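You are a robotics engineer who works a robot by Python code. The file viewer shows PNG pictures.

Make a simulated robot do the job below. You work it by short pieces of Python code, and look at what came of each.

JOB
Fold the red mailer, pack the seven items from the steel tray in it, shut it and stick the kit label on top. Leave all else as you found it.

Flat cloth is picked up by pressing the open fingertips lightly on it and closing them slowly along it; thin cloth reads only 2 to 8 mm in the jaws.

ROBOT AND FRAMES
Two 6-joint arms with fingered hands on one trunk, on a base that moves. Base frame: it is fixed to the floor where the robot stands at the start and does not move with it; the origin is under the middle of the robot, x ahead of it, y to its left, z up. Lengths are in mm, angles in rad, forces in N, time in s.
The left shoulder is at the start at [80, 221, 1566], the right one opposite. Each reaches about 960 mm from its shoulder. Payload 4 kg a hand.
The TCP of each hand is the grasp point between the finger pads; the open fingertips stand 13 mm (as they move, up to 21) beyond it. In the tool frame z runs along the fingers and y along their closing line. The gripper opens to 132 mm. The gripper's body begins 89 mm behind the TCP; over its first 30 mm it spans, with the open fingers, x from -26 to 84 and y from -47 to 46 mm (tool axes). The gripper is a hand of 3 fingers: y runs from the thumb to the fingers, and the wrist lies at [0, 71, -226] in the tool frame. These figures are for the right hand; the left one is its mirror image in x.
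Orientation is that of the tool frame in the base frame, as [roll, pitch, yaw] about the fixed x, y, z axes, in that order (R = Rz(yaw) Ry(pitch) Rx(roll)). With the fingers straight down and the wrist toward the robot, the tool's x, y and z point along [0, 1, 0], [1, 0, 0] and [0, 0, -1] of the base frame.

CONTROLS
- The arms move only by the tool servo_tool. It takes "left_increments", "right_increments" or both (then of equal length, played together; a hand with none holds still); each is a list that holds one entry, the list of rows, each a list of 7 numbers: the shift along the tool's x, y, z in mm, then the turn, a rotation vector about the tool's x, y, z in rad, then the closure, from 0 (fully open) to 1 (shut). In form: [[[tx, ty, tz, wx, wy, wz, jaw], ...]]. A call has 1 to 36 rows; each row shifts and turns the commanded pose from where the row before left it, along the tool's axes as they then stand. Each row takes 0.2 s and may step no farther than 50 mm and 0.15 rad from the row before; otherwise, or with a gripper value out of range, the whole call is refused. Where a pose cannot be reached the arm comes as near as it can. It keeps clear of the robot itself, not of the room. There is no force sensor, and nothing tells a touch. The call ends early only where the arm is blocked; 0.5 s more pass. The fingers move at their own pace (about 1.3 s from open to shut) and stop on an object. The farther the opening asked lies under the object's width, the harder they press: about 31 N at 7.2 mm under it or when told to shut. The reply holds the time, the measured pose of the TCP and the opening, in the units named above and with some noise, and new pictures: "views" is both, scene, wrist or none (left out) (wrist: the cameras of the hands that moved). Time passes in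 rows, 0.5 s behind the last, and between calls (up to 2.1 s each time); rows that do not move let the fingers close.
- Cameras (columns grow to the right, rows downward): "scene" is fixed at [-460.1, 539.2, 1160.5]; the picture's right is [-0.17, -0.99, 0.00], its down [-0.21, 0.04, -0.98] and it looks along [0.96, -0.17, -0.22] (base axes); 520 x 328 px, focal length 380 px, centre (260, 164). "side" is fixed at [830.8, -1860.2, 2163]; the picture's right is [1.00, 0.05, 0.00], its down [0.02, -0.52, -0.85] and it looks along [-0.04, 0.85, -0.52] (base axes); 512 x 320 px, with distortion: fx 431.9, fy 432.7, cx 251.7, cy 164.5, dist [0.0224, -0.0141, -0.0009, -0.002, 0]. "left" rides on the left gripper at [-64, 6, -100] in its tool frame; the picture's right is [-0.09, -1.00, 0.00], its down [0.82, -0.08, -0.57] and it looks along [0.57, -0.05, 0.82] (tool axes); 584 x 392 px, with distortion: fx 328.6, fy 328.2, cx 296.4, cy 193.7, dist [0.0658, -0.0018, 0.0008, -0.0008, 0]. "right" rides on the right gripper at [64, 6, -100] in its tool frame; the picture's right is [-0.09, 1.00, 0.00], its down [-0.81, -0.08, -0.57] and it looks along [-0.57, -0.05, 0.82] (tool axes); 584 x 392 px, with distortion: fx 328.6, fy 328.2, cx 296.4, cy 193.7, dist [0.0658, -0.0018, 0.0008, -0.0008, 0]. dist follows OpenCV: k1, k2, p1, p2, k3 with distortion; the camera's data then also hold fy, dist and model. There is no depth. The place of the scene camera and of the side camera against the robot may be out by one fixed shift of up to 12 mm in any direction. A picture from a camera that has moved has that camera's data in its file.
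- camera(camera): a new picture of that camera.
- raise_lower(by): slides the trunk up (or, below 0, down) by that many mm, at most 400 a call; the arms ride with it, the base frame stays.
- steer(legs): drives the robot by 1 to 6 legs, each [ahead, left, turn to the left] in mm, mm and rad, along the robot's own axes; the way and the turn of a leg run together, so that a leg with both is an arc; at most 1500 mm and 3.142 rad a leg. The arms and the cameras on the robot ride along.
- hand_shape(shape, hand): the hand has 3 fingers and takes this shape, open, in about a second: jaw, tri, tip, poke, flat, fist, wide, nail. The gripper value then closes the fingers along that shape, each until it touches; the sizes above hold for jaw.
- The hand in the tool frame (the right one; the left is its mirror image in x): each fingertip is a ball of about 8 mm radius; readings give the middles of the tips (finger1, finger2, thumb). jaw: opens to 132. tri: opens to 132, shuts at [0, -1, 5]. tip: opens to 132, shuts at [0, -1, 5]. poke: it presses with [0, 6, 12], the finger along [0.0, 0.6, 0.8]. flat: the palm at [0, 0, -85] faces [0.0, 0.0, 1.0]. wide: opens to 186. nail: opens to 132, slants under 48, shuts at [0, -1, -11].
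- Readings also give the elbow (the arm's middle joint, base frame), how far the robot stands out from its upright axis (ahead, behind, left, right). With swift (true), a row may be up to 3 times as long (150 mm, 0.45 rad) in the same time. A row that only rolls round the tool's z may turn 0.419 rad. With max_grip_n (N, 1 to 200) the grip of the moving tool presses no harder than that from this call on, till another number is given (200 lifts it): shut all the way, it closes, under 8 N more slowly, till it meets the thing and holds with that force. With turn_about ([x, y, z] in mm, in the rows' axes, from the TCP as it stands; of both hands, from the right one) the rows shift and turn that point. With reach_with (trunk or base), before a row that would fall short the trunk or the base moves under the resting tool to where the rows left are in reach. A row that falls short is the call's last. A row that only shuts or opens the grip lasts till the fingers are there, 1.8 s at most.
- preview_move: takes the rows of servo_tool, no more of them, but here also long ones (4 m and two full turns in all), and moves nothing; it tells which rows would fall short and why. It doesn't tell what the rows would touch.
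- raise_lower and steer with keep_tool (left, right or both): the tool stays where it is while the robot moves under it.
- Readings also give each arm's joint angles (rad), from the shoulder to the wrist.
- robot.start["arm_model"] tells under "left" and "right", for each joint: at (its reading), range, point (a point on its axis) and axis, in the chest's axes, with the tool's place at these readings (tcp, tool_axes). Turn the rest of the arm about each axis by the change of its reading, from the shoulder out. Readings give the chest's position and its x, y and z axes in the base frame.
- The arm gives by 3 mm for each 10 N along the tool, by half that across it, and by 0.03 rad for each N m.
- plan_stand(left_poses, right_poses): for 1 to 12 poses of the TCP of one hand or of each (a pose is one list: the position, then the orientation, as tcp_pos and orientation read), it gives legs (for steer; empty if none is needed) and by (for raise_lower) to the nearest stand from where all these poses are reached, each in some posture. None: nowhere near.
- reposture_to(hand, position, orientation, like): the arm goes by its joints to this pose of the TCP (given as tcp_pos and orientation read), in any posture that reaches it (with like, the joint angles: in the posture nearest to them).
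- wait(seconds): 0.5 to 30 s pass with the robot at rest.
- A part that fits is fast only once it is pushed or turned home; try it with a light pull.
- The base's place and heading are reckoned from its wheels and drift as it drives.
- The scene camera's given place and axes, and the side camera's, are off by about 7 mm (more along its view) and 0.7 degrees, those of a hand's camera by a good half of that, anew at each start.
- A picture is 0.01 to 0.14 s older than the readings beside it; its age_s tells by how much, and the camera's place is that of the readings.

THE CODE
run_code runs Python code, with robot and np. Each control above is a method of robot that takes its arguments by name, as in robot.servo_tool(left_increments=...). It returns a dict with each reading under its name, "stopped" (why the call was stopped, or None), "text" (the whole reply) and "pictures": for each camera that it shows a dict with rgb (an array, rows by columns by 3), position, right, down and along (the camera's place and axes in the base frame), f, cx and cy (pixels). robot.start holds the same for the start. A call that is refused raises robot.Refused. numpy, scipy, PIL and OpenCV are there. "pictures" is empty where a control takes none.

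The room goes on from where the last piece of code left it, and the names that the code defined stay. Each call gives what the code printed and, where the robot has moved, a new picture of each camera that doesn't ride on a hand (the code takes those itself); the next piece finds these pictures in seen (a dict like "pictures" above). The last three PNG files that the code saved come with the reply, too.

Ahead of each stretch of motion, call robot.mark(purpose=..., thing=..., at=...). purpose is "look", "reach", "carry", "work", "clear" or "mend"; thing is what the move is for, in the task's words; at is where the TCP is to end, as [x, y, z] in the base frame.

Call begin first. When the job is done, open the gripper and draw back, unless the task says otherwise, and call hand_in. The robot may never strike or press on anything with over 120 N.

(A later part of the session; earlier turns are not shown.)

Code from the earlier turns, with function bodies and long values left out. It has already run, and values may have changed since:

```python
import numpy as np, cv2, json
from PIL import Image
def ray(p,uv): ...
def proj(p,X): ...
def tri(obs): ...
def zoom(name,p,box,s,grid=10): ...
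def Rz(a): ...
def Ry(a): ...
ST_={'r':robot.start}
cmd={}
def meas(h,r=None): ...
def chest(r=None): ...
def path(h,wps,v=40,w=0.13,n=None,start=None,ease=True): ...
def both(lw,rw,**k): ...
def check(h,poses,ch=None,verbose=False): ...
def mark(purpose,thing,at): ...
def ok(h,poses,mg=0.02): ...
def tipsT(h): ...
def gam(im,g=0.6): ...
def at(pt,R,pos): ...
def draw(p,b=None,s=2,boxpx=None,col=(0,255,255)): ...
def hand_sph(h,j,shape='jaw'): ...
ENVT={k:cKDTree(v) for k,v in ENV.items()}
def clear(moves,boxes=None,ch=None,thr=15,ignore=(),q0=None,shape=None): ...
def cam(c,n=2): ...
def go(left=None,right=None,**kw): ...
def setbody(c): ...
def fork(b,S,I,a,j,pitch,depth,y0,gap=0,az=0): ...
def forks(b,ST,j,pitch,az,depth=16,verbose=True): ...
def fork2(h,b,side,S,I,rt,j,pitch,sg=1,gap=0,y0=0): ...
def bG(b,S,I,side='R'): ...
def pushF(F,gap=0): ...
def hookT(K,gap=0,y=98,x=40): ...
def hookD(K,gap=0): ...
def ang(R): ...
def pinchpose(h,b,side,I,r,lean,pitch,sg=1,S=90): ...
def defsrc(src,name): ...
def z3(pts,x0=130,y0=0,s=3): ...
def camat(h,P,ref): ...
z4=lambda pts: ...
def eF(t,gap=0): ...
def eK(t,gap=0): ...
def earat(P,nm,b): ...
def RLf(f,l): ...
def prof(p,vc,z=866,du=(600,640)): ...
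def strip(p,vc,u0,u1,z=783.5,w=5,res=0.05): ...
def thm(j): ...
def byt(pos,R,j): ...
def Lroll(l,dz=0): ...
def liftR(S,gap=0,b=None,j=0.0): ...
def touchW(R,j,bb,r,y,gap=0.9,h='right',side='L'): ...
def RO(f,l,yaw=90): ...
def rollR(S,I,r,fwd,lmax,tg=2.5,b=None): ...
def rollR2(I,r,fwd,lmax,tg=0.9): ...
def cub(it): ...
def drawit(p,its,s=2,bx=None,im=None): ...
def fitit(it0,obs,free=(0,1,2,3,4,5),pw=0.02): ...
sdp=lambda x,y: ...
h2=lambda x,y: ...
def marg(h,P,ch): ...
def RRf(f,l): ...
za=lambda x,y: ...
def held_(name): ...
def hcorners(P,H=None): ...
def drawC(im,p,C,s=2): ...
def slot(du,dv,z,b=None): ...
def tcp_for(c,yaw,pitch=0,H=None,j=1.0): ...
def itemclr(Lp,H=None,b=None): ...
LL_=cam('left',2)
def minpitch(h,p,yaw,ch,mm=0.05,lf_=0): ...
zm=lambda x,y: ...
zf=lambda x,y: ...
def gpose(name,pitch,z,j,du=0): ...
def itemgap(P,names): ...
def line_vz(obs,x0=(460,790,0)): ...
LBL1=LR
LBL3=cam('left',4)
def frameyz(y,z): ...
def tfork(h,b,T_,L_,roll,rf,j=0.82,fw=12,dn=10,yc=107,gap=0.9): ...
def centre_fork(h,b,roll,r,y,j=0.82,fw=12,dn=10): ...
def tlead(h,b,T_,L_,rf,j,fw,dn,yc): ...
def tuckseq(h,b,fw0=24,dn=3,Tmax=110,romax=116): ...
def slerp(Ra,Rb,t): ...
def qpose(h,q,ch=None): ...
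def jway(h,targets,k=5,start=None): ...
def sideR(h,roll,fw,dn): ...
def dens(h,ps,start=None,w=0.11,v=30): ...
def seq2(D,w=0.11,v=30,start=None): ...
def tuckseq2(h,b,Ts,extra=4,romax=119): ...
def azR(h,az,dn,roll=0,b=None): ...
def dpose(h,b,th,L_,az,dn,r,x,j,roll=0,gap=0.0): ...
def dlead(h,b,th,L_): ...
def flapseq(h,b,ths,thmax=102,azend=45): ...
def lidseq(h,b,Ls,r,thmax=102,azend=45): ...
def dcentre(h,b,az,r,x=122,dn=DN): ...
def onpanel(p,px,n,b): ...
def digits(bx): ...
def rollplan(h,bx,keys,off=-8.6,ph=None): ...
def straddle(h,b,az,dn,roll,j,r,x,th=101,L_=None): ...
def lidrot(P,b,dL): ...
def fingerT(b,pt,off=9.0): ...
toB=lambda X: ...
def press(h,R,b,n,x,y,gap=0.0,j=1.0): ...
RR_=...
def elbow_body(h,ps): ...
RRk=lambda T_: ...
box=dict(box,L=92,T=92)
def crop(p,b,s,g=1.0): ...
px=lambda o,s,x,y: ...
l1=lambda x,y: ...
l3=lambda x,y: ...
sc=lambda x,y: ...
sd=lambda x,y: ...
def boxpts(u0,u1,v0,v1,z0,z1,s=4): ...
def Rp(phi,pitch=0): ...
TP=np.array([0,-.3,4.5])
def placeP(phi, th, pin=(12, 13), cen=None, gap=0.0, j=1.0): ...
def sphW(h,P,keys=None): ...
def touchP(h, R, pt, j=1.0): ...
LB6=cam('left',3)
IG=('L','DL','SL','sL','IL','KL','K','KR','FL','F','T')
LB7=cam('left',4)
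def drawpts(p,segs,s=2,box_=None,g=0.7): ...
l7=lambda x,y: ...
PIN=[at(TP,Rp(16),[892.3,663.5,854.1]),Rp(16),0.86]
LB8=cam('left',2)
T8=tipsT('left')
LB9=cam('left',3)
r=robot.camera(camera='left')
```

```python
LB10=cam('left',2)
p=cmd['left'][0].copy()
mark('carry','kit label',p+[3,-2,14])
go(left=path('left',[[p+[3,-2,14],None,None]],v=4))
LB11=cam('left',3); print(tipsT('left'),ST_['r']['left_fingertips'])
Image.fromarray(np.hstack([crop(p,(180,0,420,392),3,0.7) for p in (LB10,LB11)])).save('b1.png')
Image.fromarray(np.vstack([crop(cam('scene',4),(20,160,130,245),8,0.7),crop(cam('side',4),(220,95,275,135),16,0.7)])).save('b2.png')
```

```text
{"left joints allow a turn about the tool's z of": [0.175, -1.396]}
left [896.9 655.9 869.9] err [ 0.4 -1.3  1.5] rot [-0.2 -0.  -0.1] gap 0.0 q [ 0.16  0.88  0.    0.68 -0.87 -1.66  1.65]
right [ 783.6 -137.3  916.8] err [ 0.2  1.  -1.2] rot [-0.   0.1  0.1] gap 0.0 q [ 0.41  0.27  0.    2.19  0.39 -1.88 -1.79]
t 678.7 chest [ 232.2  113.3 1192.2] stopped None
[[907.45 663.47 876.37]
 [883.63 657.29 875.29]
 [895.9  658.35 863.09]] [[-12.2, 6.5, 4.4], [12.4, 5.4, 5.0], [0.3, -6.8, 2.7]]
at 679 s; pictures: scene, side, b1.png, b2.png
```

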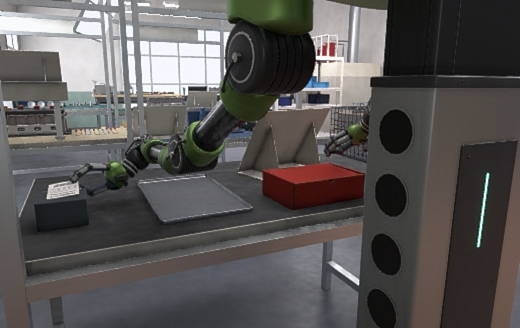

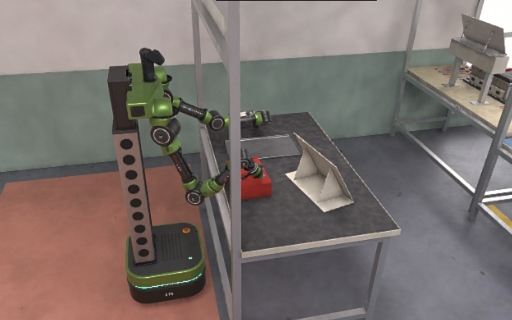

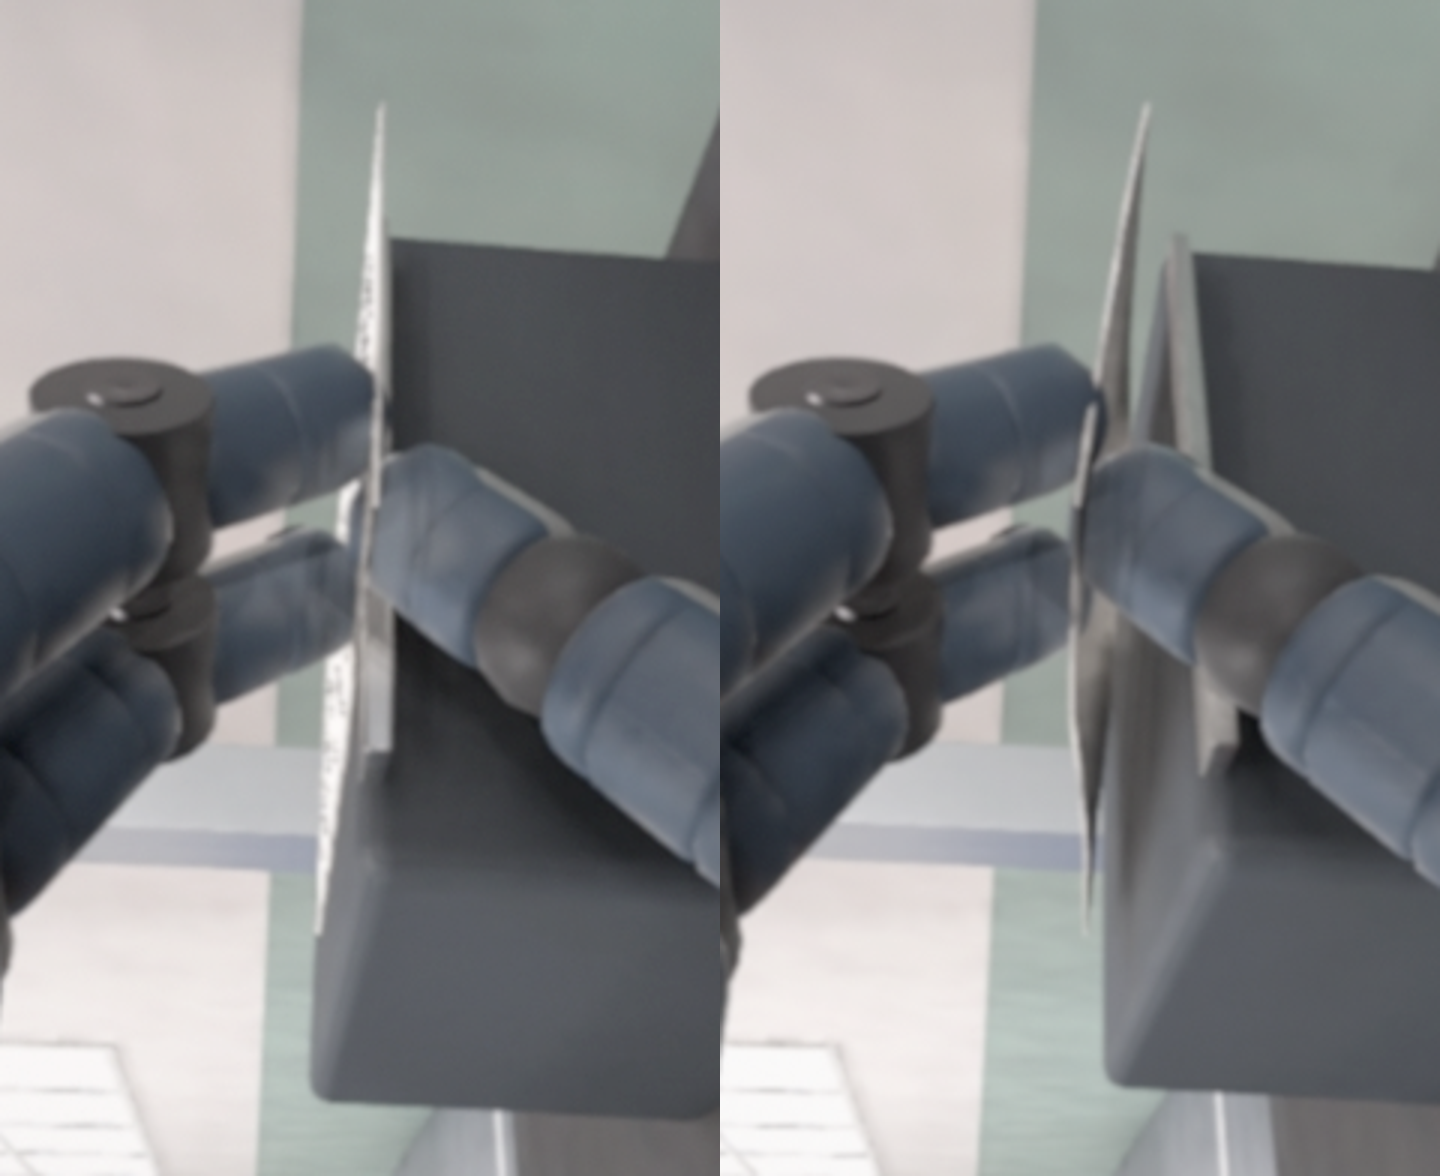

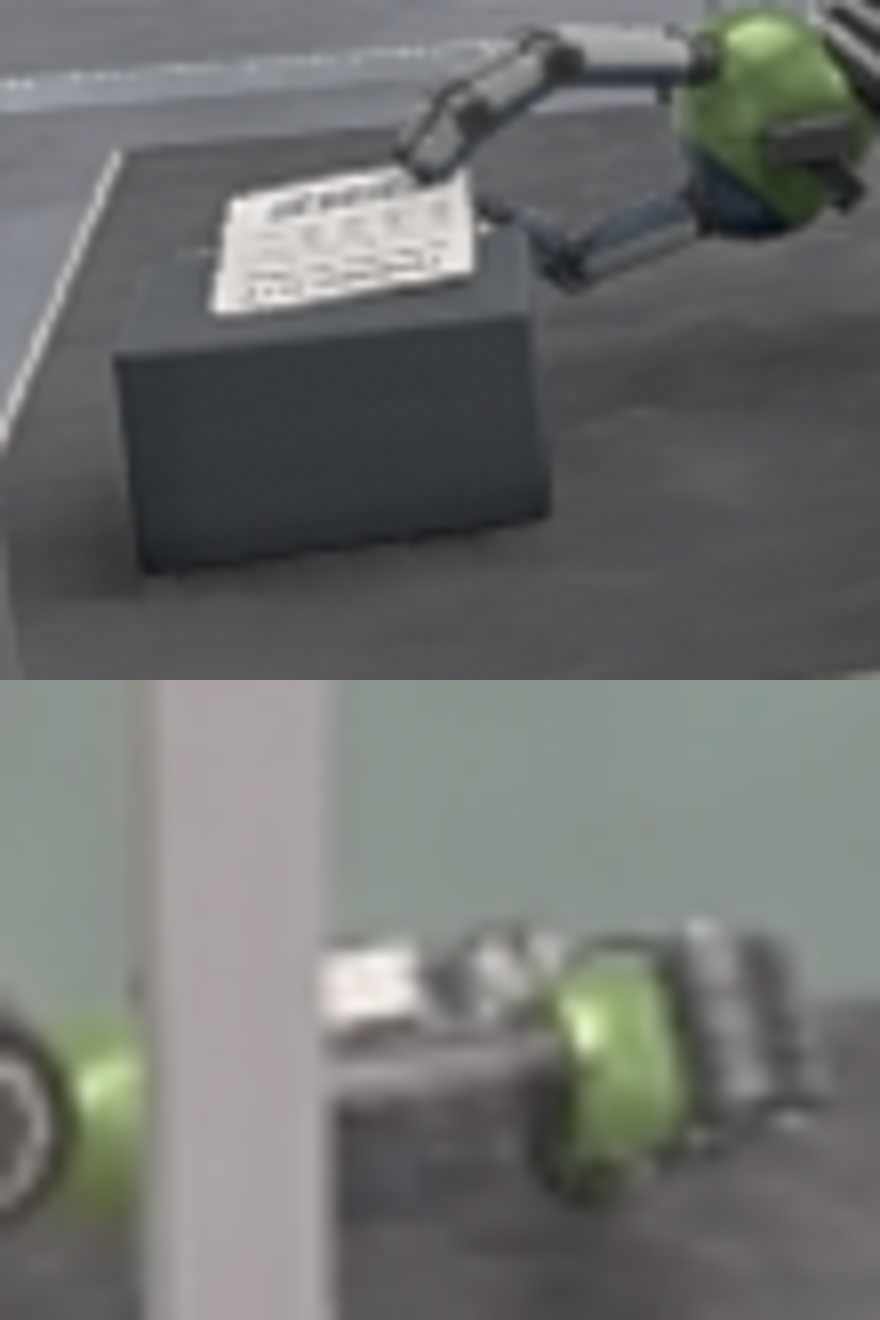

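```python
chL=chest(); setbody(chL[0])
LABT=np.array([(np.array([u,v,854.7])-[893,661.7,856])@Rp(16) for u in np.linspace(792,907,8) for v in np.linspace(652,731,5)])
def labclr(ps):
    o={}
    for i,P in enumerate(ps):
        X=LABT@P[1].T+P[0]
        for k,t in ENVT.items():
            d=t.query(X)[0].min()
            if d<o.get(k,(1e9,))[0]: o[k]=(round(d),i)
    return o
PL=placeP(16,30,pin=(14,12)); print(PL[0].round(1))
OVER=[PL[0]+[0,8,35],slerp(Rp(-162),PL[1],0.8),1.0]
W0=[np.array([894,640,915.]),Rp(10),1.0]
def viaW(w,phi): 
    R=Rp(phi); return [np.array(w,float)-R@[0,71,-226],R,1.0]
Wc=[W0,viaW((880,395,1010),-25),viaW((790,335,1020),-72),viaW((715,265,1030),-120),OVER]
cp=path('left',Wc,v=40,w=0.12)
print(len(cp),[P[0].round().tolist() for P in Wc],ok('left',cp),labclr(cp[3:]))
clear(dict(left=cp),[box],thr=60,ignore=('disp',))
check('left',cp[::3],verbose=True)
```

```text
[710.3 -20.3 917.4]
29 [[894.0, 640.0, 915.0], [976.0, 600.0, 939.0], [1005.0, 405.0, 949.0], [911.0, 152.0, 959.0], [710.0, -12.0, 952.0]] True {'post': (462, 25), 'bar': (236, 25), 'stand': (93, 20), 'tray': (142, 8), 'body': (462, 25), 'lpost': (258, 0), 'beam': (658, 25), 'disp': (75, 0)}
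r.f1tip-L 36@0 | r.th-L 38@0 | r.th-DL 38@0 | r.th-SL 38@28 | r.th-sL 38@28 | r.th-IL 39@28 | r.th-KL 40@28 | r.thtip-L 41@28 | l.th-L 42@28 | l.th-DR 44@24 | r.thtip-DL 44@28 | l.th-SR 45@24 | l.th-sR 45@24 | l.th-IR 45@24 | l.th-KR 46@24 | r.thtip-sL 46@0 | r.thtip-IL 46@0 | l.th-K 47@23 | r.thtip-KL 50@28 | r.thtip-SL 50@28 | r.f2tip-L 51@28 | l.th-T 52@28 | r.f1-L 52@0 | l.palm-SR 53@28 | l.palm-sR 53@28 | r.f1tip-DL 53@0 | l.palm-FR 55@28 | l.palm-L 55@28 | l.palm-DR 55@28 | l.palm-IR 55@28 | r.cam-SL 56@0 | r.cam-sL 56@0 | l.th-F 57@28 | l.th-table 57@0 | r.f1tip-sL 57@28 | r.f1tip-IL 57@28 | l.th-FR 58@27 | l.palm-T 58@28 | r.cam-FL 58@0 | r.cam-IL 58@0 | l.palm-F 59@28 | r.th-K 59@28 | r.cam-L 59@0 | r.cam-DL 59@0
{'left': ('miss 0.0 margin 0.12', [-0.35, 0.21, 0.0, 2.12, 0.84, -1.89, -0.26])}
0 [895. 650. 891.] [ 0.15  0.84  0.    0.82 -0.88 -1.7   1.56] 0 0.0 elb [608. 380. 970.] wr [948. 431. 962.]
1 [922. 623. 930.] [ 0.1   0.68  0.    1.23 -0.86 -1.65  1.19] 0 0.0 elb [569. 363. 924.] wr [ 903.  398. 1001.]
2 [975. 600. 939.] [ 0.1   0.62  0.    1.36 -0.72 -1.47  0.92] 0 0.0 elb [554. 361. 909.] wr [ 881.  395. 1010.]
3 [993. 536. 944.] [ 0.08  0.5   0.    1.58 -0.54 -1.38  0.62] 0 0.0 elb [519. 352. 881.] wr [ 835.  376. 1015.]
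4 [1004.  440.  948.] [ 0.02  0.41  0.    1.73 -0.33 -1.33  0.36] 0 0.0 elb [492. 338. 864.] wr [ 800.  343. 1018.]
5 [995. 339. 952.] [-0.04  0.35  0.    1.84 -0.1  -1.33  0.11] 0 0.0 elb [471. 329. 853.] wr [ 771.  319. 1023.]
6 [952. 227. 957.] [-0.12  0.28  0.    1.97  0.11 -1.38 -0.11] 0 0.0 elb [446. 318. 843.] wr [ 734.  284. 1028.]
7 [897. 133. 959.] [-0.18  0.25  0.    2.03  0.33 -1.49 -0.28] 0 0.0 elb [435. 311. 839.] wr [ 713.  260. 1035.]
8 [823.  58. 957.] [-0.25  0.26  0.    2.08  0.56 -1.71 -0.3 ] 0 0.0 elb [434. 303. 839.] wr [ 700.  237. 1048.]
9 [728.  -4. 953.] [-0.33  0.22  0.    2.11  0.8  -1.87 -0.27] 0 0.0 elb [420. 297. 835.] wr [ 679.  209. 1045.]
left 10 rows; ik miss 0.0 limit margin 0.14 max dq 0.41 post axis dist 547 q end [-0.33  0.22  0.    2.11  0.8  -1.87 -0.27] elb [420. 297. 835.] wr [ 679.  209. 1045.]
at 679 s; pictures: none, as the robot has not moved
```

```python
mark('carry','kit label',W0[0])
go(left=path('left',[W0],v=14))
LB12=cam('left',3); SC2=cam('scene',6); SD2=cam('side',6); print(ST_['r']['left_fingertips'])
Image.fromarray(crop(LB12,(180,0,460,392),3,0.7)).save('b1.png')
Image.fromarray(np.vstack([crop(SC2,(20,145,130,245),8,0.7),crop(SD2,(220,90,275,130),16,0.7)])).save('b2.png')
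```

```text
{"left joints allow a turn about the tool's z of": [0.873, -1.571]}
left [894.7 639.9 915.7] err [ 0.7 -0.1  0.7] rot [0.1 0.1 0.4] gap 0.0 q [ 0.13  0.77  0.    1.03 -0.89 -1.75  1.42]
right [ 783.8 -137.3  916.7] err [ 0.3  1.1 -1.3] rot [-0.  -0.   0.2] gap 0.0 q [ 0.41  0.27  0.    2.19  0.39 -1.88 -1.79]
t 680.8 chest [ 232.2  113.3 1192.2] stopped None
[[-12.2, 6.5, 4.4], [12.4, 5.4, 5.0], [0.3, -6.8, 2.7]]
at 681 s; pictures: scene, side, b1.png, b2.png
```

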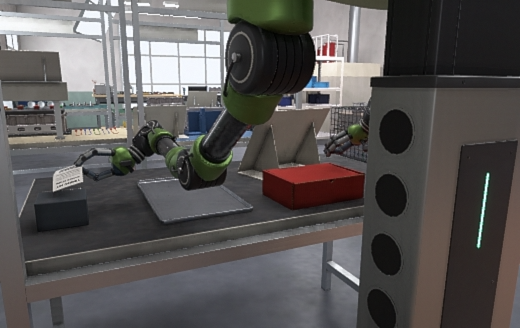

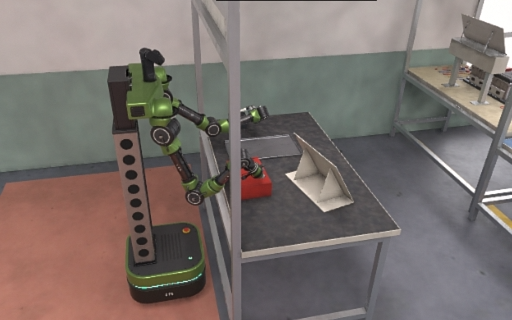

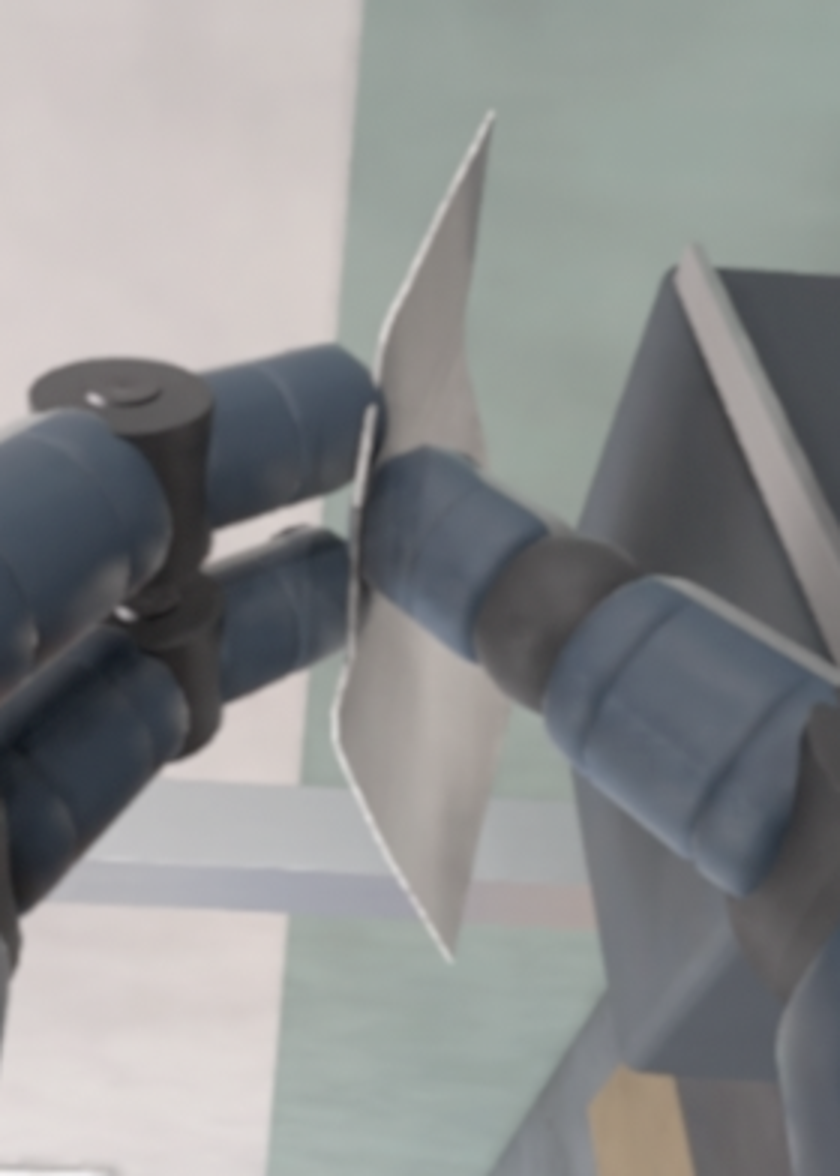

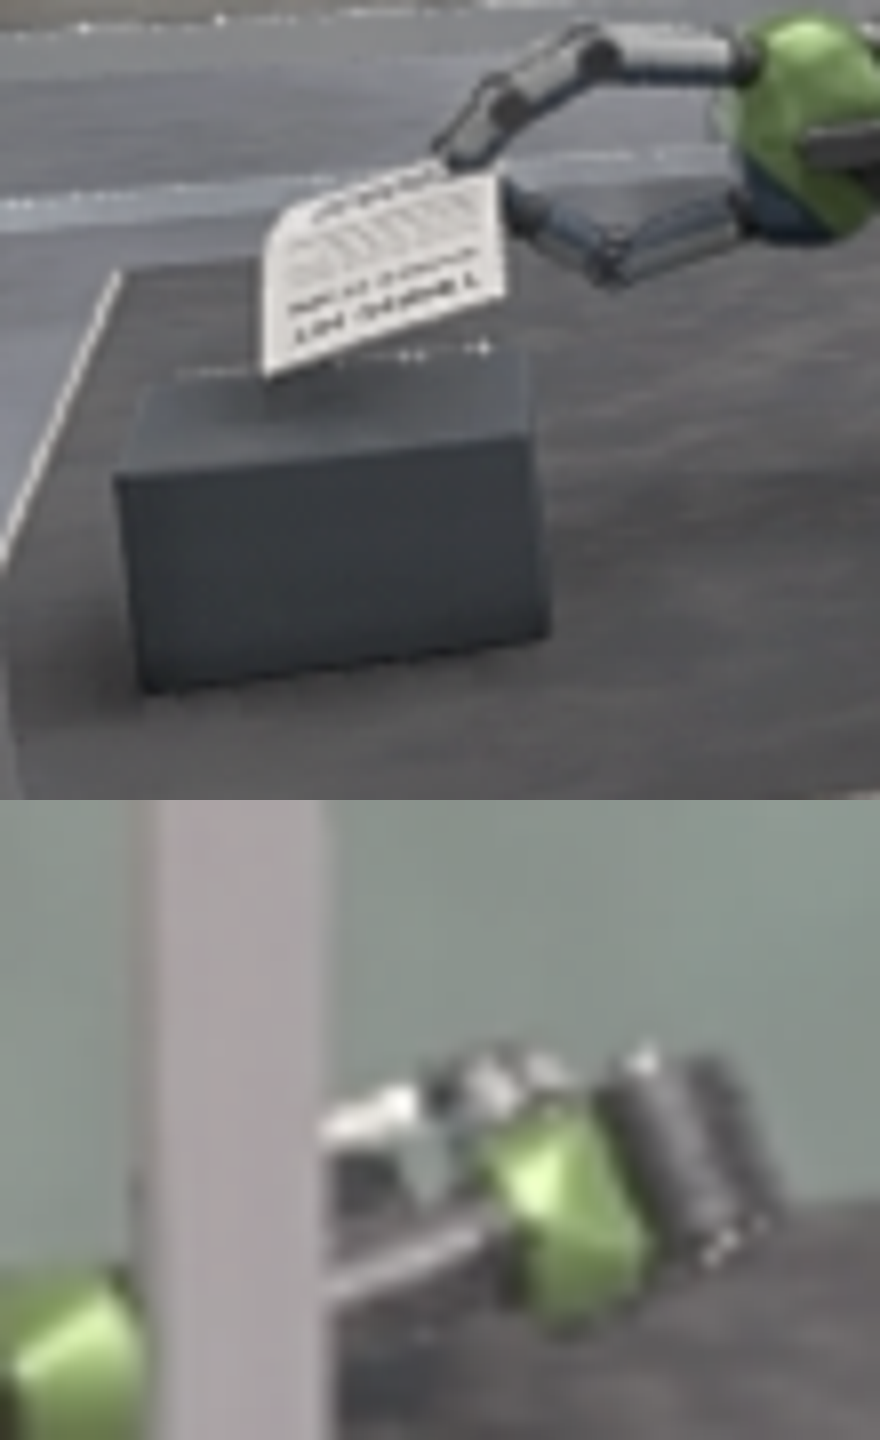

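```python
l12=lambda x,y:px((180,0),3,x,y); s2=lambda x,y:px((20,145),8,x,y)
pm,Rm=meas('left')
C={}
for nm,a,b in (('end,pinch side',l12(452,960),s2(506,294)),('head,other side',l12(491,113),s2(283,212))):
    X,res=tri([(LB12,a),(SC2,b)]); C[nm]=X; print(nm,X.round(1),res,((X-pm)@Rm@Rp(16).T).round(1))
# far corner: on the scene ray, 79 from the end corner
d=ray(SC2,s2(266,378))
for t in np.arange(1100,1190,10):
    X=SC2['position']+d*t; print(X.round(),round(np.linalg.norm(X-C['end,pinch side']),1),round(np.linalg.norm(X-C['head,other side']),1),((proj(LB12,X)+.5-[180,0])*3).round(),((X-pm)@Rm@Rp(16).T).round(1))
```

```text
end,pinch side [799.5 636.1 891. ] [array([0.7, 0.8]), array([-0.2, -0.1])] [-94.3 -13.1 -24.9]
head,other side [916.3 706.4 900.5] [array([0.1, 0. ]), array([-0., -0.])] [ 15.   68.3 -15.3]
[767. 706. 878.] 78.3 150.7 [466. 741.] [-133.3   53.6  -37.5]
[777. 707. 876.] 76.0 141.5 [483. 716.] [-123.8   55.3  -40. ]
[787. 708. 874.] 74.9 132.5 [500. 690.] [-114.3   56.9  -42.4]
[796. 709. 871.] 75.2 123.7 [519. 662.] [-104.7   58.6  -44.9]
[806. 709. 869.] 76.8 115.0 [538. 633.] [-95.2  60.3 -47.4]
[815. 710. 866.] 79.6 106.6 [559. 602.] [-85.6  62.  -49.9]
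[825. 711. 864.] 83.5 98.4 [581. 570.] [-76.1  63.6 -52.4]
[835. 711. 861.] 88.4 90.7 [604. 535.] [-66.5  65.3 -54.9]
[844. 712. 859.] 94.1 83.4 [629. 498.] [-57.   67.  -57.4]
at 681 s; pictures: none, as the robot has not moved
```

```python
Rb=Rz(box['a']+180); cenL=np.array([742,-51,866.5]); farL=cenL+Rb@[57,0,0]
def layP(x,h,th=25,dy=0,j=1.0):
    R=Rb@Ry(th)@Rz(180)@Rp(16); return [at(TP,R,farL+Rb@np.array([-x,27+dy,h])),R,j]
OVER=layP(60,100)
Wc=[viaW((880,395,1015),-25),viaW((800,335,1035),-72),[viaW((735,265,1055),-120)[0],slerp(Rp(-120),Ry(25)@Rp(-120),0.4),1.0],OVER]
cp=path('left',Wc,v=40,w=0.12)
LABT=np.array([np.array([-x,y,-0.27*max(x,0)-0.3*max(y,0)])@Rp(16) for x in np.linspace(-14,95,8) for y in np.linspace(-12,66,5)])
print(len(cp),[P[0].round().tolist() for P in Wc],ok('left',cp),labclr(cp), 'lowest label z',round(min((LABT@P[1].T+P[0])[:,2].min() for P in cp[8:])))
clear(dict(left=cp),[box],thr=60,ignore=('disp',)+IG)
for h in (47,44): 
    P=layP(87,h); O=sphW('left',P); print(h,P[0].round(1),{k:round((v[:,2]-v[:,3]).min()-866.5) for k,v in O.items()})
    O=sphW('left',[P[0],P[1],0.9]); print('  open',{k:round((v[:,2]-v[:,3]).min()-866.5) for k,v in O.items()})
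assert ok('left',cp) and labclr(cp)['stand'][0]>40 and labclr(cp)['disp'][0]>8
mark('carry','kit label',OVER[0])
go(left=cp)
def shots():
    global LL_,RR_,SCn,SDn
    LL_=cam('left',2); RR_=cam('right',2); SCn=cam('scene',5); SDn=cam('side',5)
    Image.fromarray(np.vstack([crop(LL_,(0,0,584,392),2,0.8),crop(RR_,(0,0,584,392),2,0.8)])).save('c1.png')
    Image.fromarray(np.vstack([crop(SCn,(240,115,380,215),8,0.8),crop(SDn,(215,135,285,205),16,0.8)[:800]])).save('c2.png')
shots()
```

```text
27 [[976.0, 600.0, 944.0], [1015.0, 405.0, 964.0], [931.0, 152.0, 984.0], [737.0, -20.0, 967.0]] True {'post': (462, 26), 'bar': (246, 26), 'stand': (100, 21), 'tray': (117, 13), 'body': (489, 26), 'lpost': (236, 0), 'beam': (645, 26), 'disp': (21, 0)} lowest label z 886

{'left': ('miss 0.0 margin 0.10', [-0.34, 0.3, 0.0, 2.04, 0.86, -1.91, -0.24])}
47 [709.9 -20.8 914.3] {'f1tip': 45, 'f1': 59, 'f2tip': 35, 'f2': 50, 'thtip': 25, 'th': 3, 'palm': 13, 'cam': 66, 'neck': 54}
  open {'f1tip': 57, 'f1': 71, 'f2tip': 48, 'f2': 62, 'thtip': 12, 'th': -5, 'palm': 13, 'cam': 66, 'neck': 54}
44 [709.9 -20.8 911.3] {'f1tip': 42, 'f1': 56, 'f2tip': 32, 'f2': 47, 'thtip': 22, 'th': 0, 'palm': 10, 'cam': 63, 'neck': 51}
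  open {'f1tip': 54, 'f1': 68, 'f2tip': 45, 'f2': 59, 'thtip': 9, 'th': -8, 'palm': 10, 'cam': 63, 'neck': 51}
{"left joints allow a turn about the tool's z of": [2.443, -3.316]}
left [737.9 -21.7 968.8] err [ 1.  -1.8  1.5] rot [-0.2 -0.   0. ] gap 0.0 q [-0.34  0.3   0.    2.05  0.86 -1.91 -0.23]
right [ 783.2 -138.   917.9] err [-0.2  0.3 -0.1] rot [-0.  -0.   0.2] gap 0.0 q [ 0.41  0.27  0.    2.19  0.39 -1.88 -1.79]
t 686.8 chest [ 231.3  113.3 1192.2] stopped None
at 687 s; pictures: scene, side, c1.png, c2.png
```

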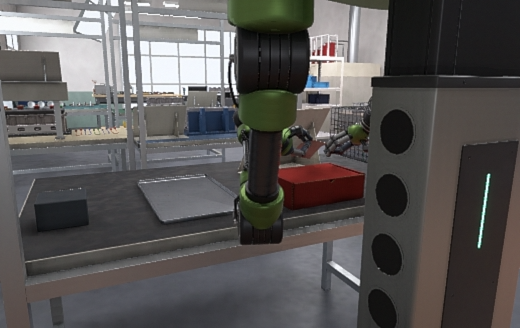

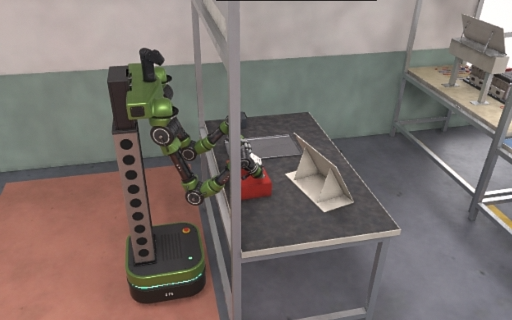

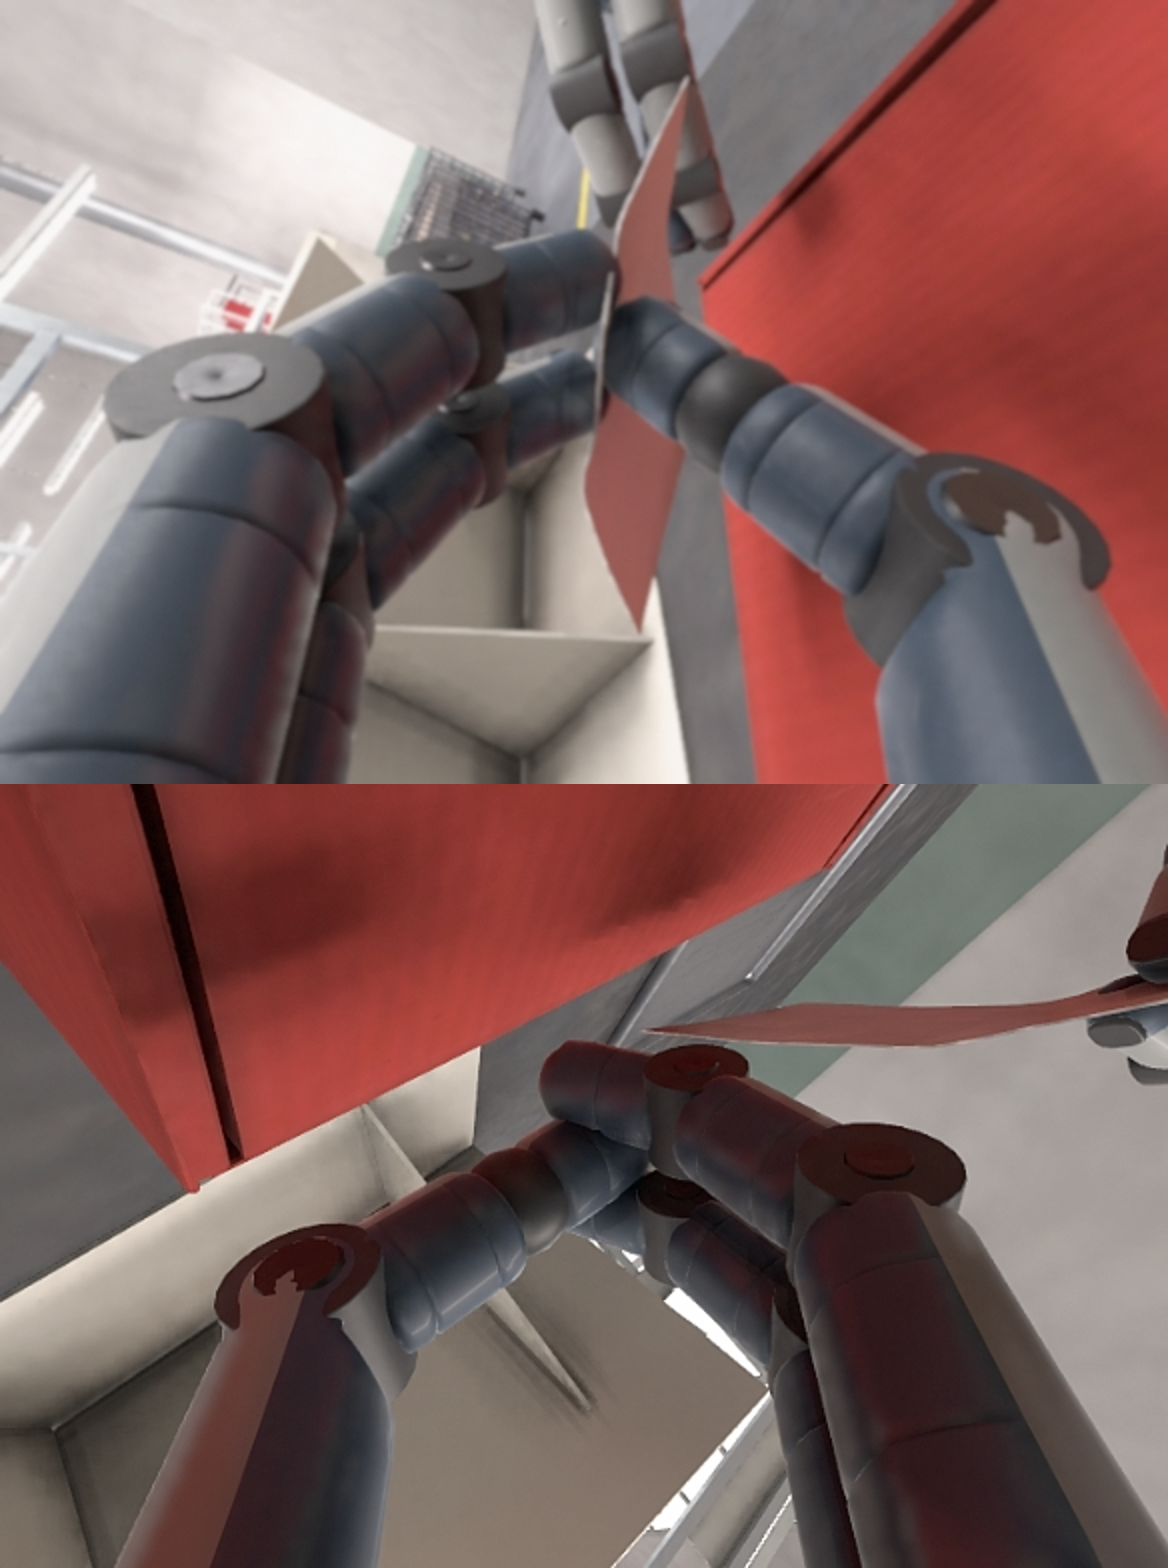

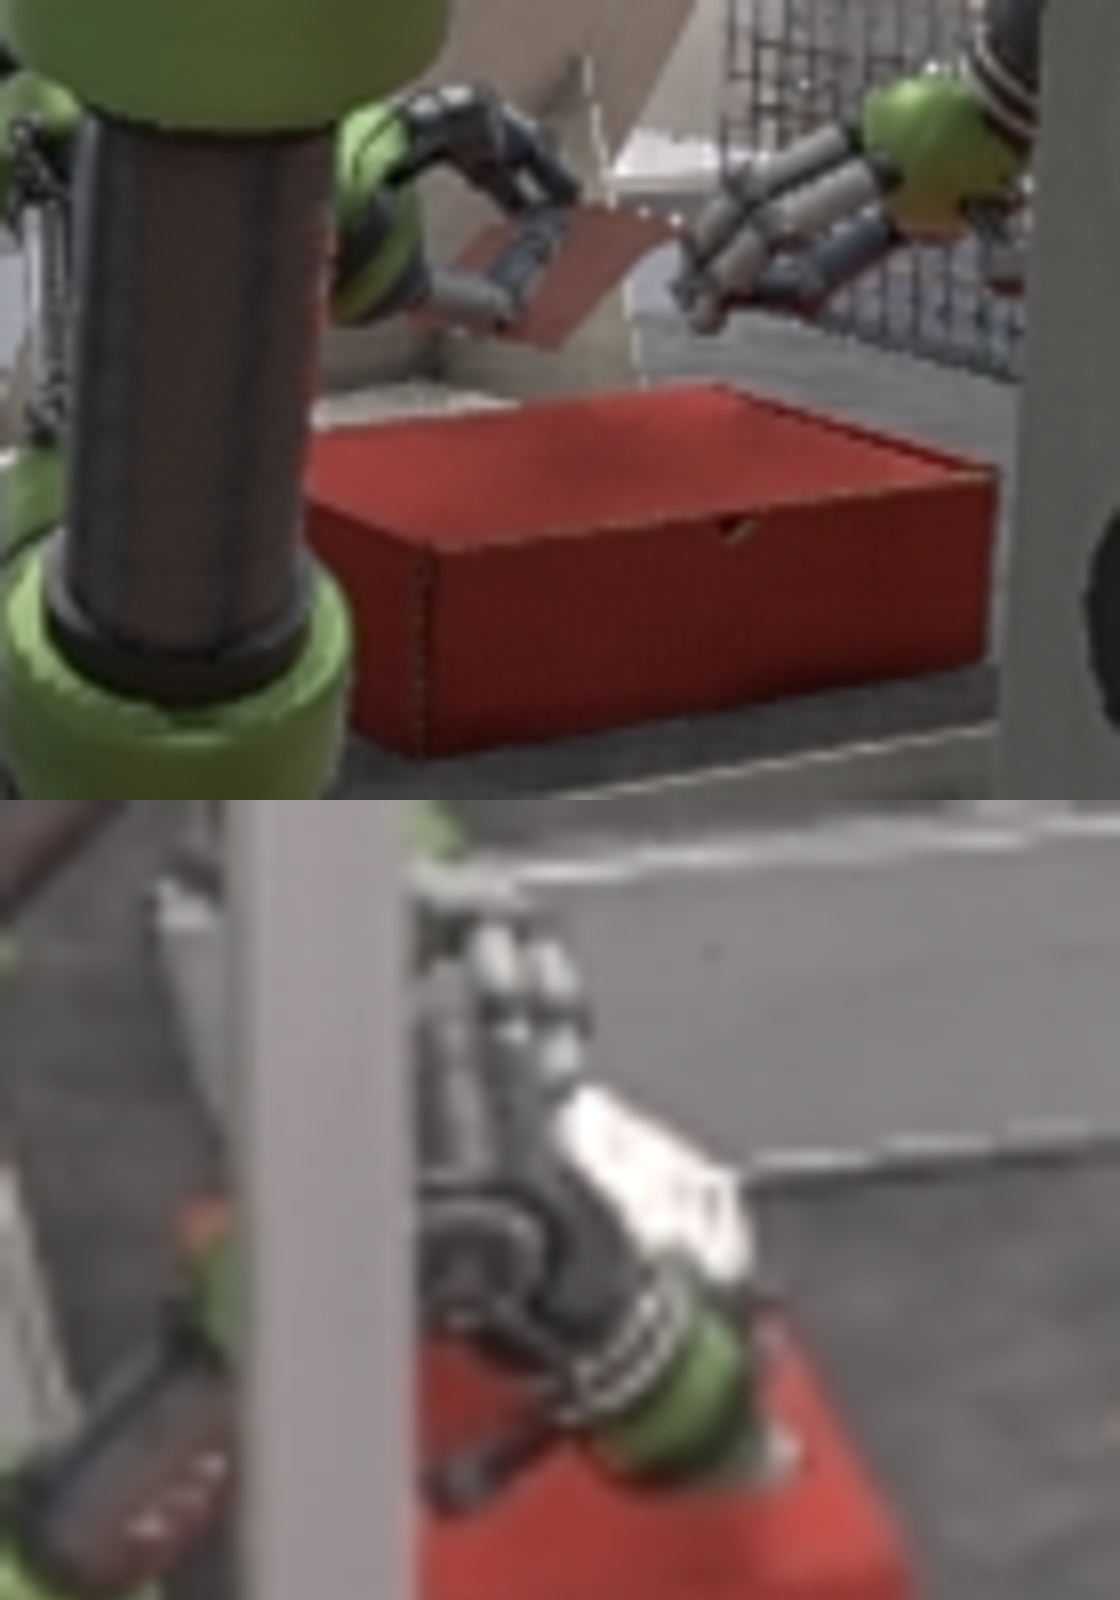

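```python
f2=lambda x,y:np.array([x/2-.5,(y%784)/2-.5]); s3=lambda x,y:px((240,115),8,x,y)
print('end far',tri([(RR_,f2(645,1031)),(SCn,s3(555,350))]),tri([(RR_,f2(645,1031)),(LL_,f2(688,448))]))
print('end pinch side',tri([(LL_,f2(641,632)),(RR_,f2(785,1005))]),tri([(LL_,f2(641,632)),(SCn,s3(405,325))]))
print('head other',tri([(LL_,f2(688,77)),(SCn,s3(690,222))]))
print(meas('left')[0],tipsT('left'),tipsT('right'))
Image.fromarray(np.vstack([draw(LL_,box,2),draw(RR_,box,2)])).save('c1.png')
for k,v in hand_sph('left',1.0,'jaw').items():
    if k in('th','thtip'): print(k,v.round(1))
```

```text
end far (array([810.31, -82.42, 892.38]), [array([0.8, 1.2]), array([0. , 0.2])]) (array([818.85, -74.05, 889.67]), [array([0.4, 1.9]), array([1.6, 0.3])])
end pinch side (array([823.16, -10.63, 905.48]), [array([2.6, 0.7]), array([0.4, 2.2])]) (array([819.19, -10.5 , 908.84]), [array([ 1.5, -2.1]), array([-0.4, -0.2])])
head other (array([720.41, -87.32, 962.56]), [array([0.6, 0.6]), array([ 0. , -0.1])])
[737.9  -21.66 968.8 ] [[732.11 -29.63 978.83]
 [752.27 -22.51 968.08]
 [736.14 -26.5  962.66]] [[ 775.04 -137.22  908.48]
 [ 795.29 -139.58  922.65]
 [ 782.95 -137.81  918.94]]
thtip [[  0.   -1.    3.    8.5]
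 [  0.   -4.3   0.1   8.5]
 [  0.   -7.5  -2.9   8.5]
 [  0.  -10.8  -5.8   8.5]
 [  0.  -14.1  -8.8   8.5]
 [  0.  -17.3 -11.7   8.5]]
th [[  0.  -17.3 -11.7  10.5]
 [  0.  -21.3 -16.   10.5]
 [  0.  -25.3 -20.2  10.5]
 [  0.  -29.3 -24.5  10.5]
 [  0.  -33.2 -28.7  10.5]
 [  0.  -37.2 -33.   10.5]
 [  0.  -41.2 -37.2  10.5]
 [  0.  -41.2 -37.2  12. ]
 [  0.  -40.  -43.5  12. ]
 [  0.  -38.9 -49.9  12. ]
 [  0.  -37.7 -56.2  12. ]
 [  0.  -36.6 -62.6  12. ]
 [  0.  -35.4 -68.9  12. ]
 [  0.  -34.3 -75.3  12. ]
 [  0.  -33.1 -81.6  12. ]
 [  0.  -32.  -88.   12. ]]
at 687 s; pictures: c1.png
```

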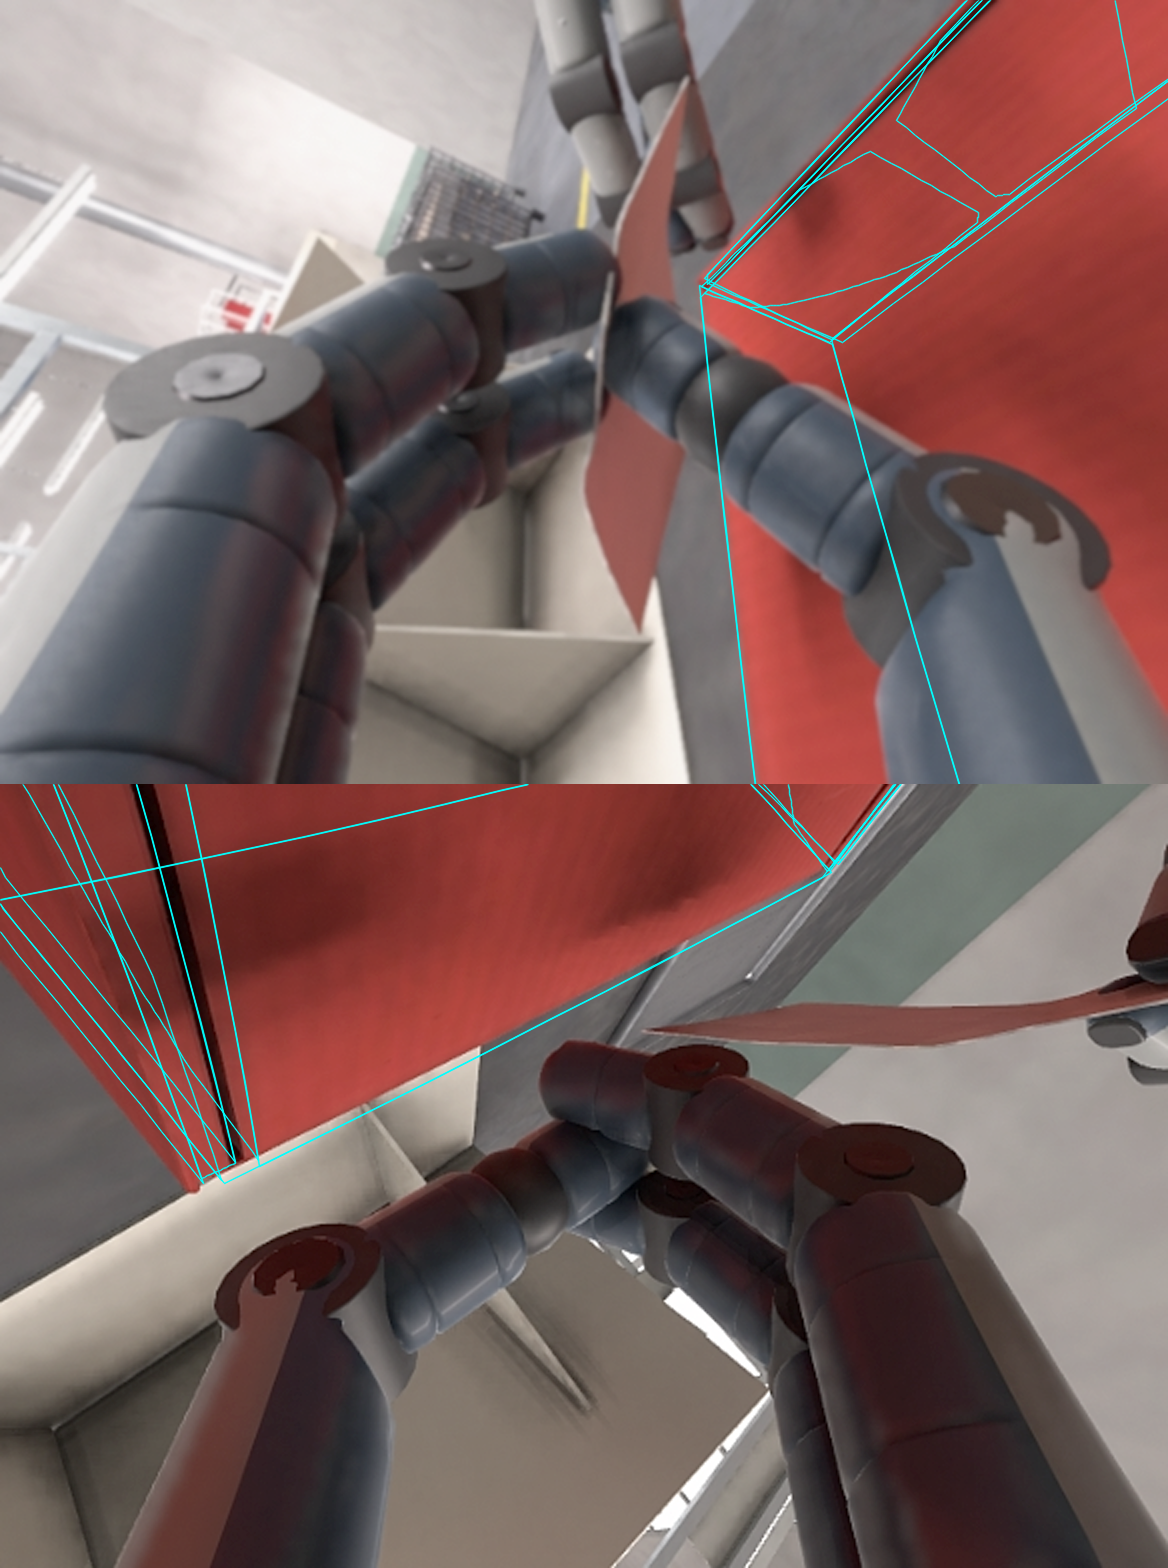

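```python
Wl=[layP(71,76,dy=-5),layP(80,62,dy=-2),layP(87,49)]
RPr=azR('right',30,38,135); F1=np.array([12.2,-1.4,2.4])
def fingP(x,y,gap,R=None):
    # right finger 1 over the label point x from its far edge, y from its middle line
    R=RPr if R is None else R
    return [at(F1,R,farL+Rb@np.array([-x,y,gap+8])),R,1.0]
Wr=[[cmd['right'][0]+[6,14,-2],slerp(cmd['right'][1],RPr,0.3),1.0],fingP(12,-22,28)]
mv=both(Wl,Wr,v=9)
print(len(mv['left']),ok('left',mv['left']),ok('right',mv['right']),[P[0].round(1) for P in Wr])
clear(mv,[box],thr=25,ignore=('DL','DR','SL','sL','IL','KL','K','KR','FL','F','T'))
mark('carry','kit label',Wl[-1][0])
go(**mv)
shots()
```

```text
9 True True [array([ 789.5, -124.3,  916. ]), array([796.4, -71.3, 911.6])]
l.th-L 7@8 | l.palm-FR 18@8 | l.palm-L 18@8 | l.palm-SR 18@8 | l.palm-sR 18@8 | l.palm-IR 18@8
{'left': ('miss 0.0 margin 0.11', [-0.36, 0.17, 0.0, 2.05, 0.82, -1.81, -0.32]), 'right': ('miss 0.0 margin 0.10', [0.19, 0.29, 0.0, 2.19, 0.19, -1.9, -1.72])}
{"left joints allow a turn about the tool's z of": [2.269, -3.491], "right joints allow a turn about the tool's z of": [0.0, -1.222]}
left [711.8 -20.7 917.7] err [1.9 0.2 1.4] rot [-0.3 -0.1  0.1] gap 0.0 q [-0.36  0.16  0.    2.07  0.82 -1.82 -0.32]
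right [796.8 -69.8 911.5] err [ 0.4  1.6 -0.1] rot [ 0.3 -0.  -0.1] gap 0.0 q [ 0.18  0.28  0.    2.21  0.19 -1.91 -1.71]
t 689.2 chest [ 231.2  113.5 1192.2] stopped None
at 689 s; pictures: scene, side, c1.png, c2.png
```

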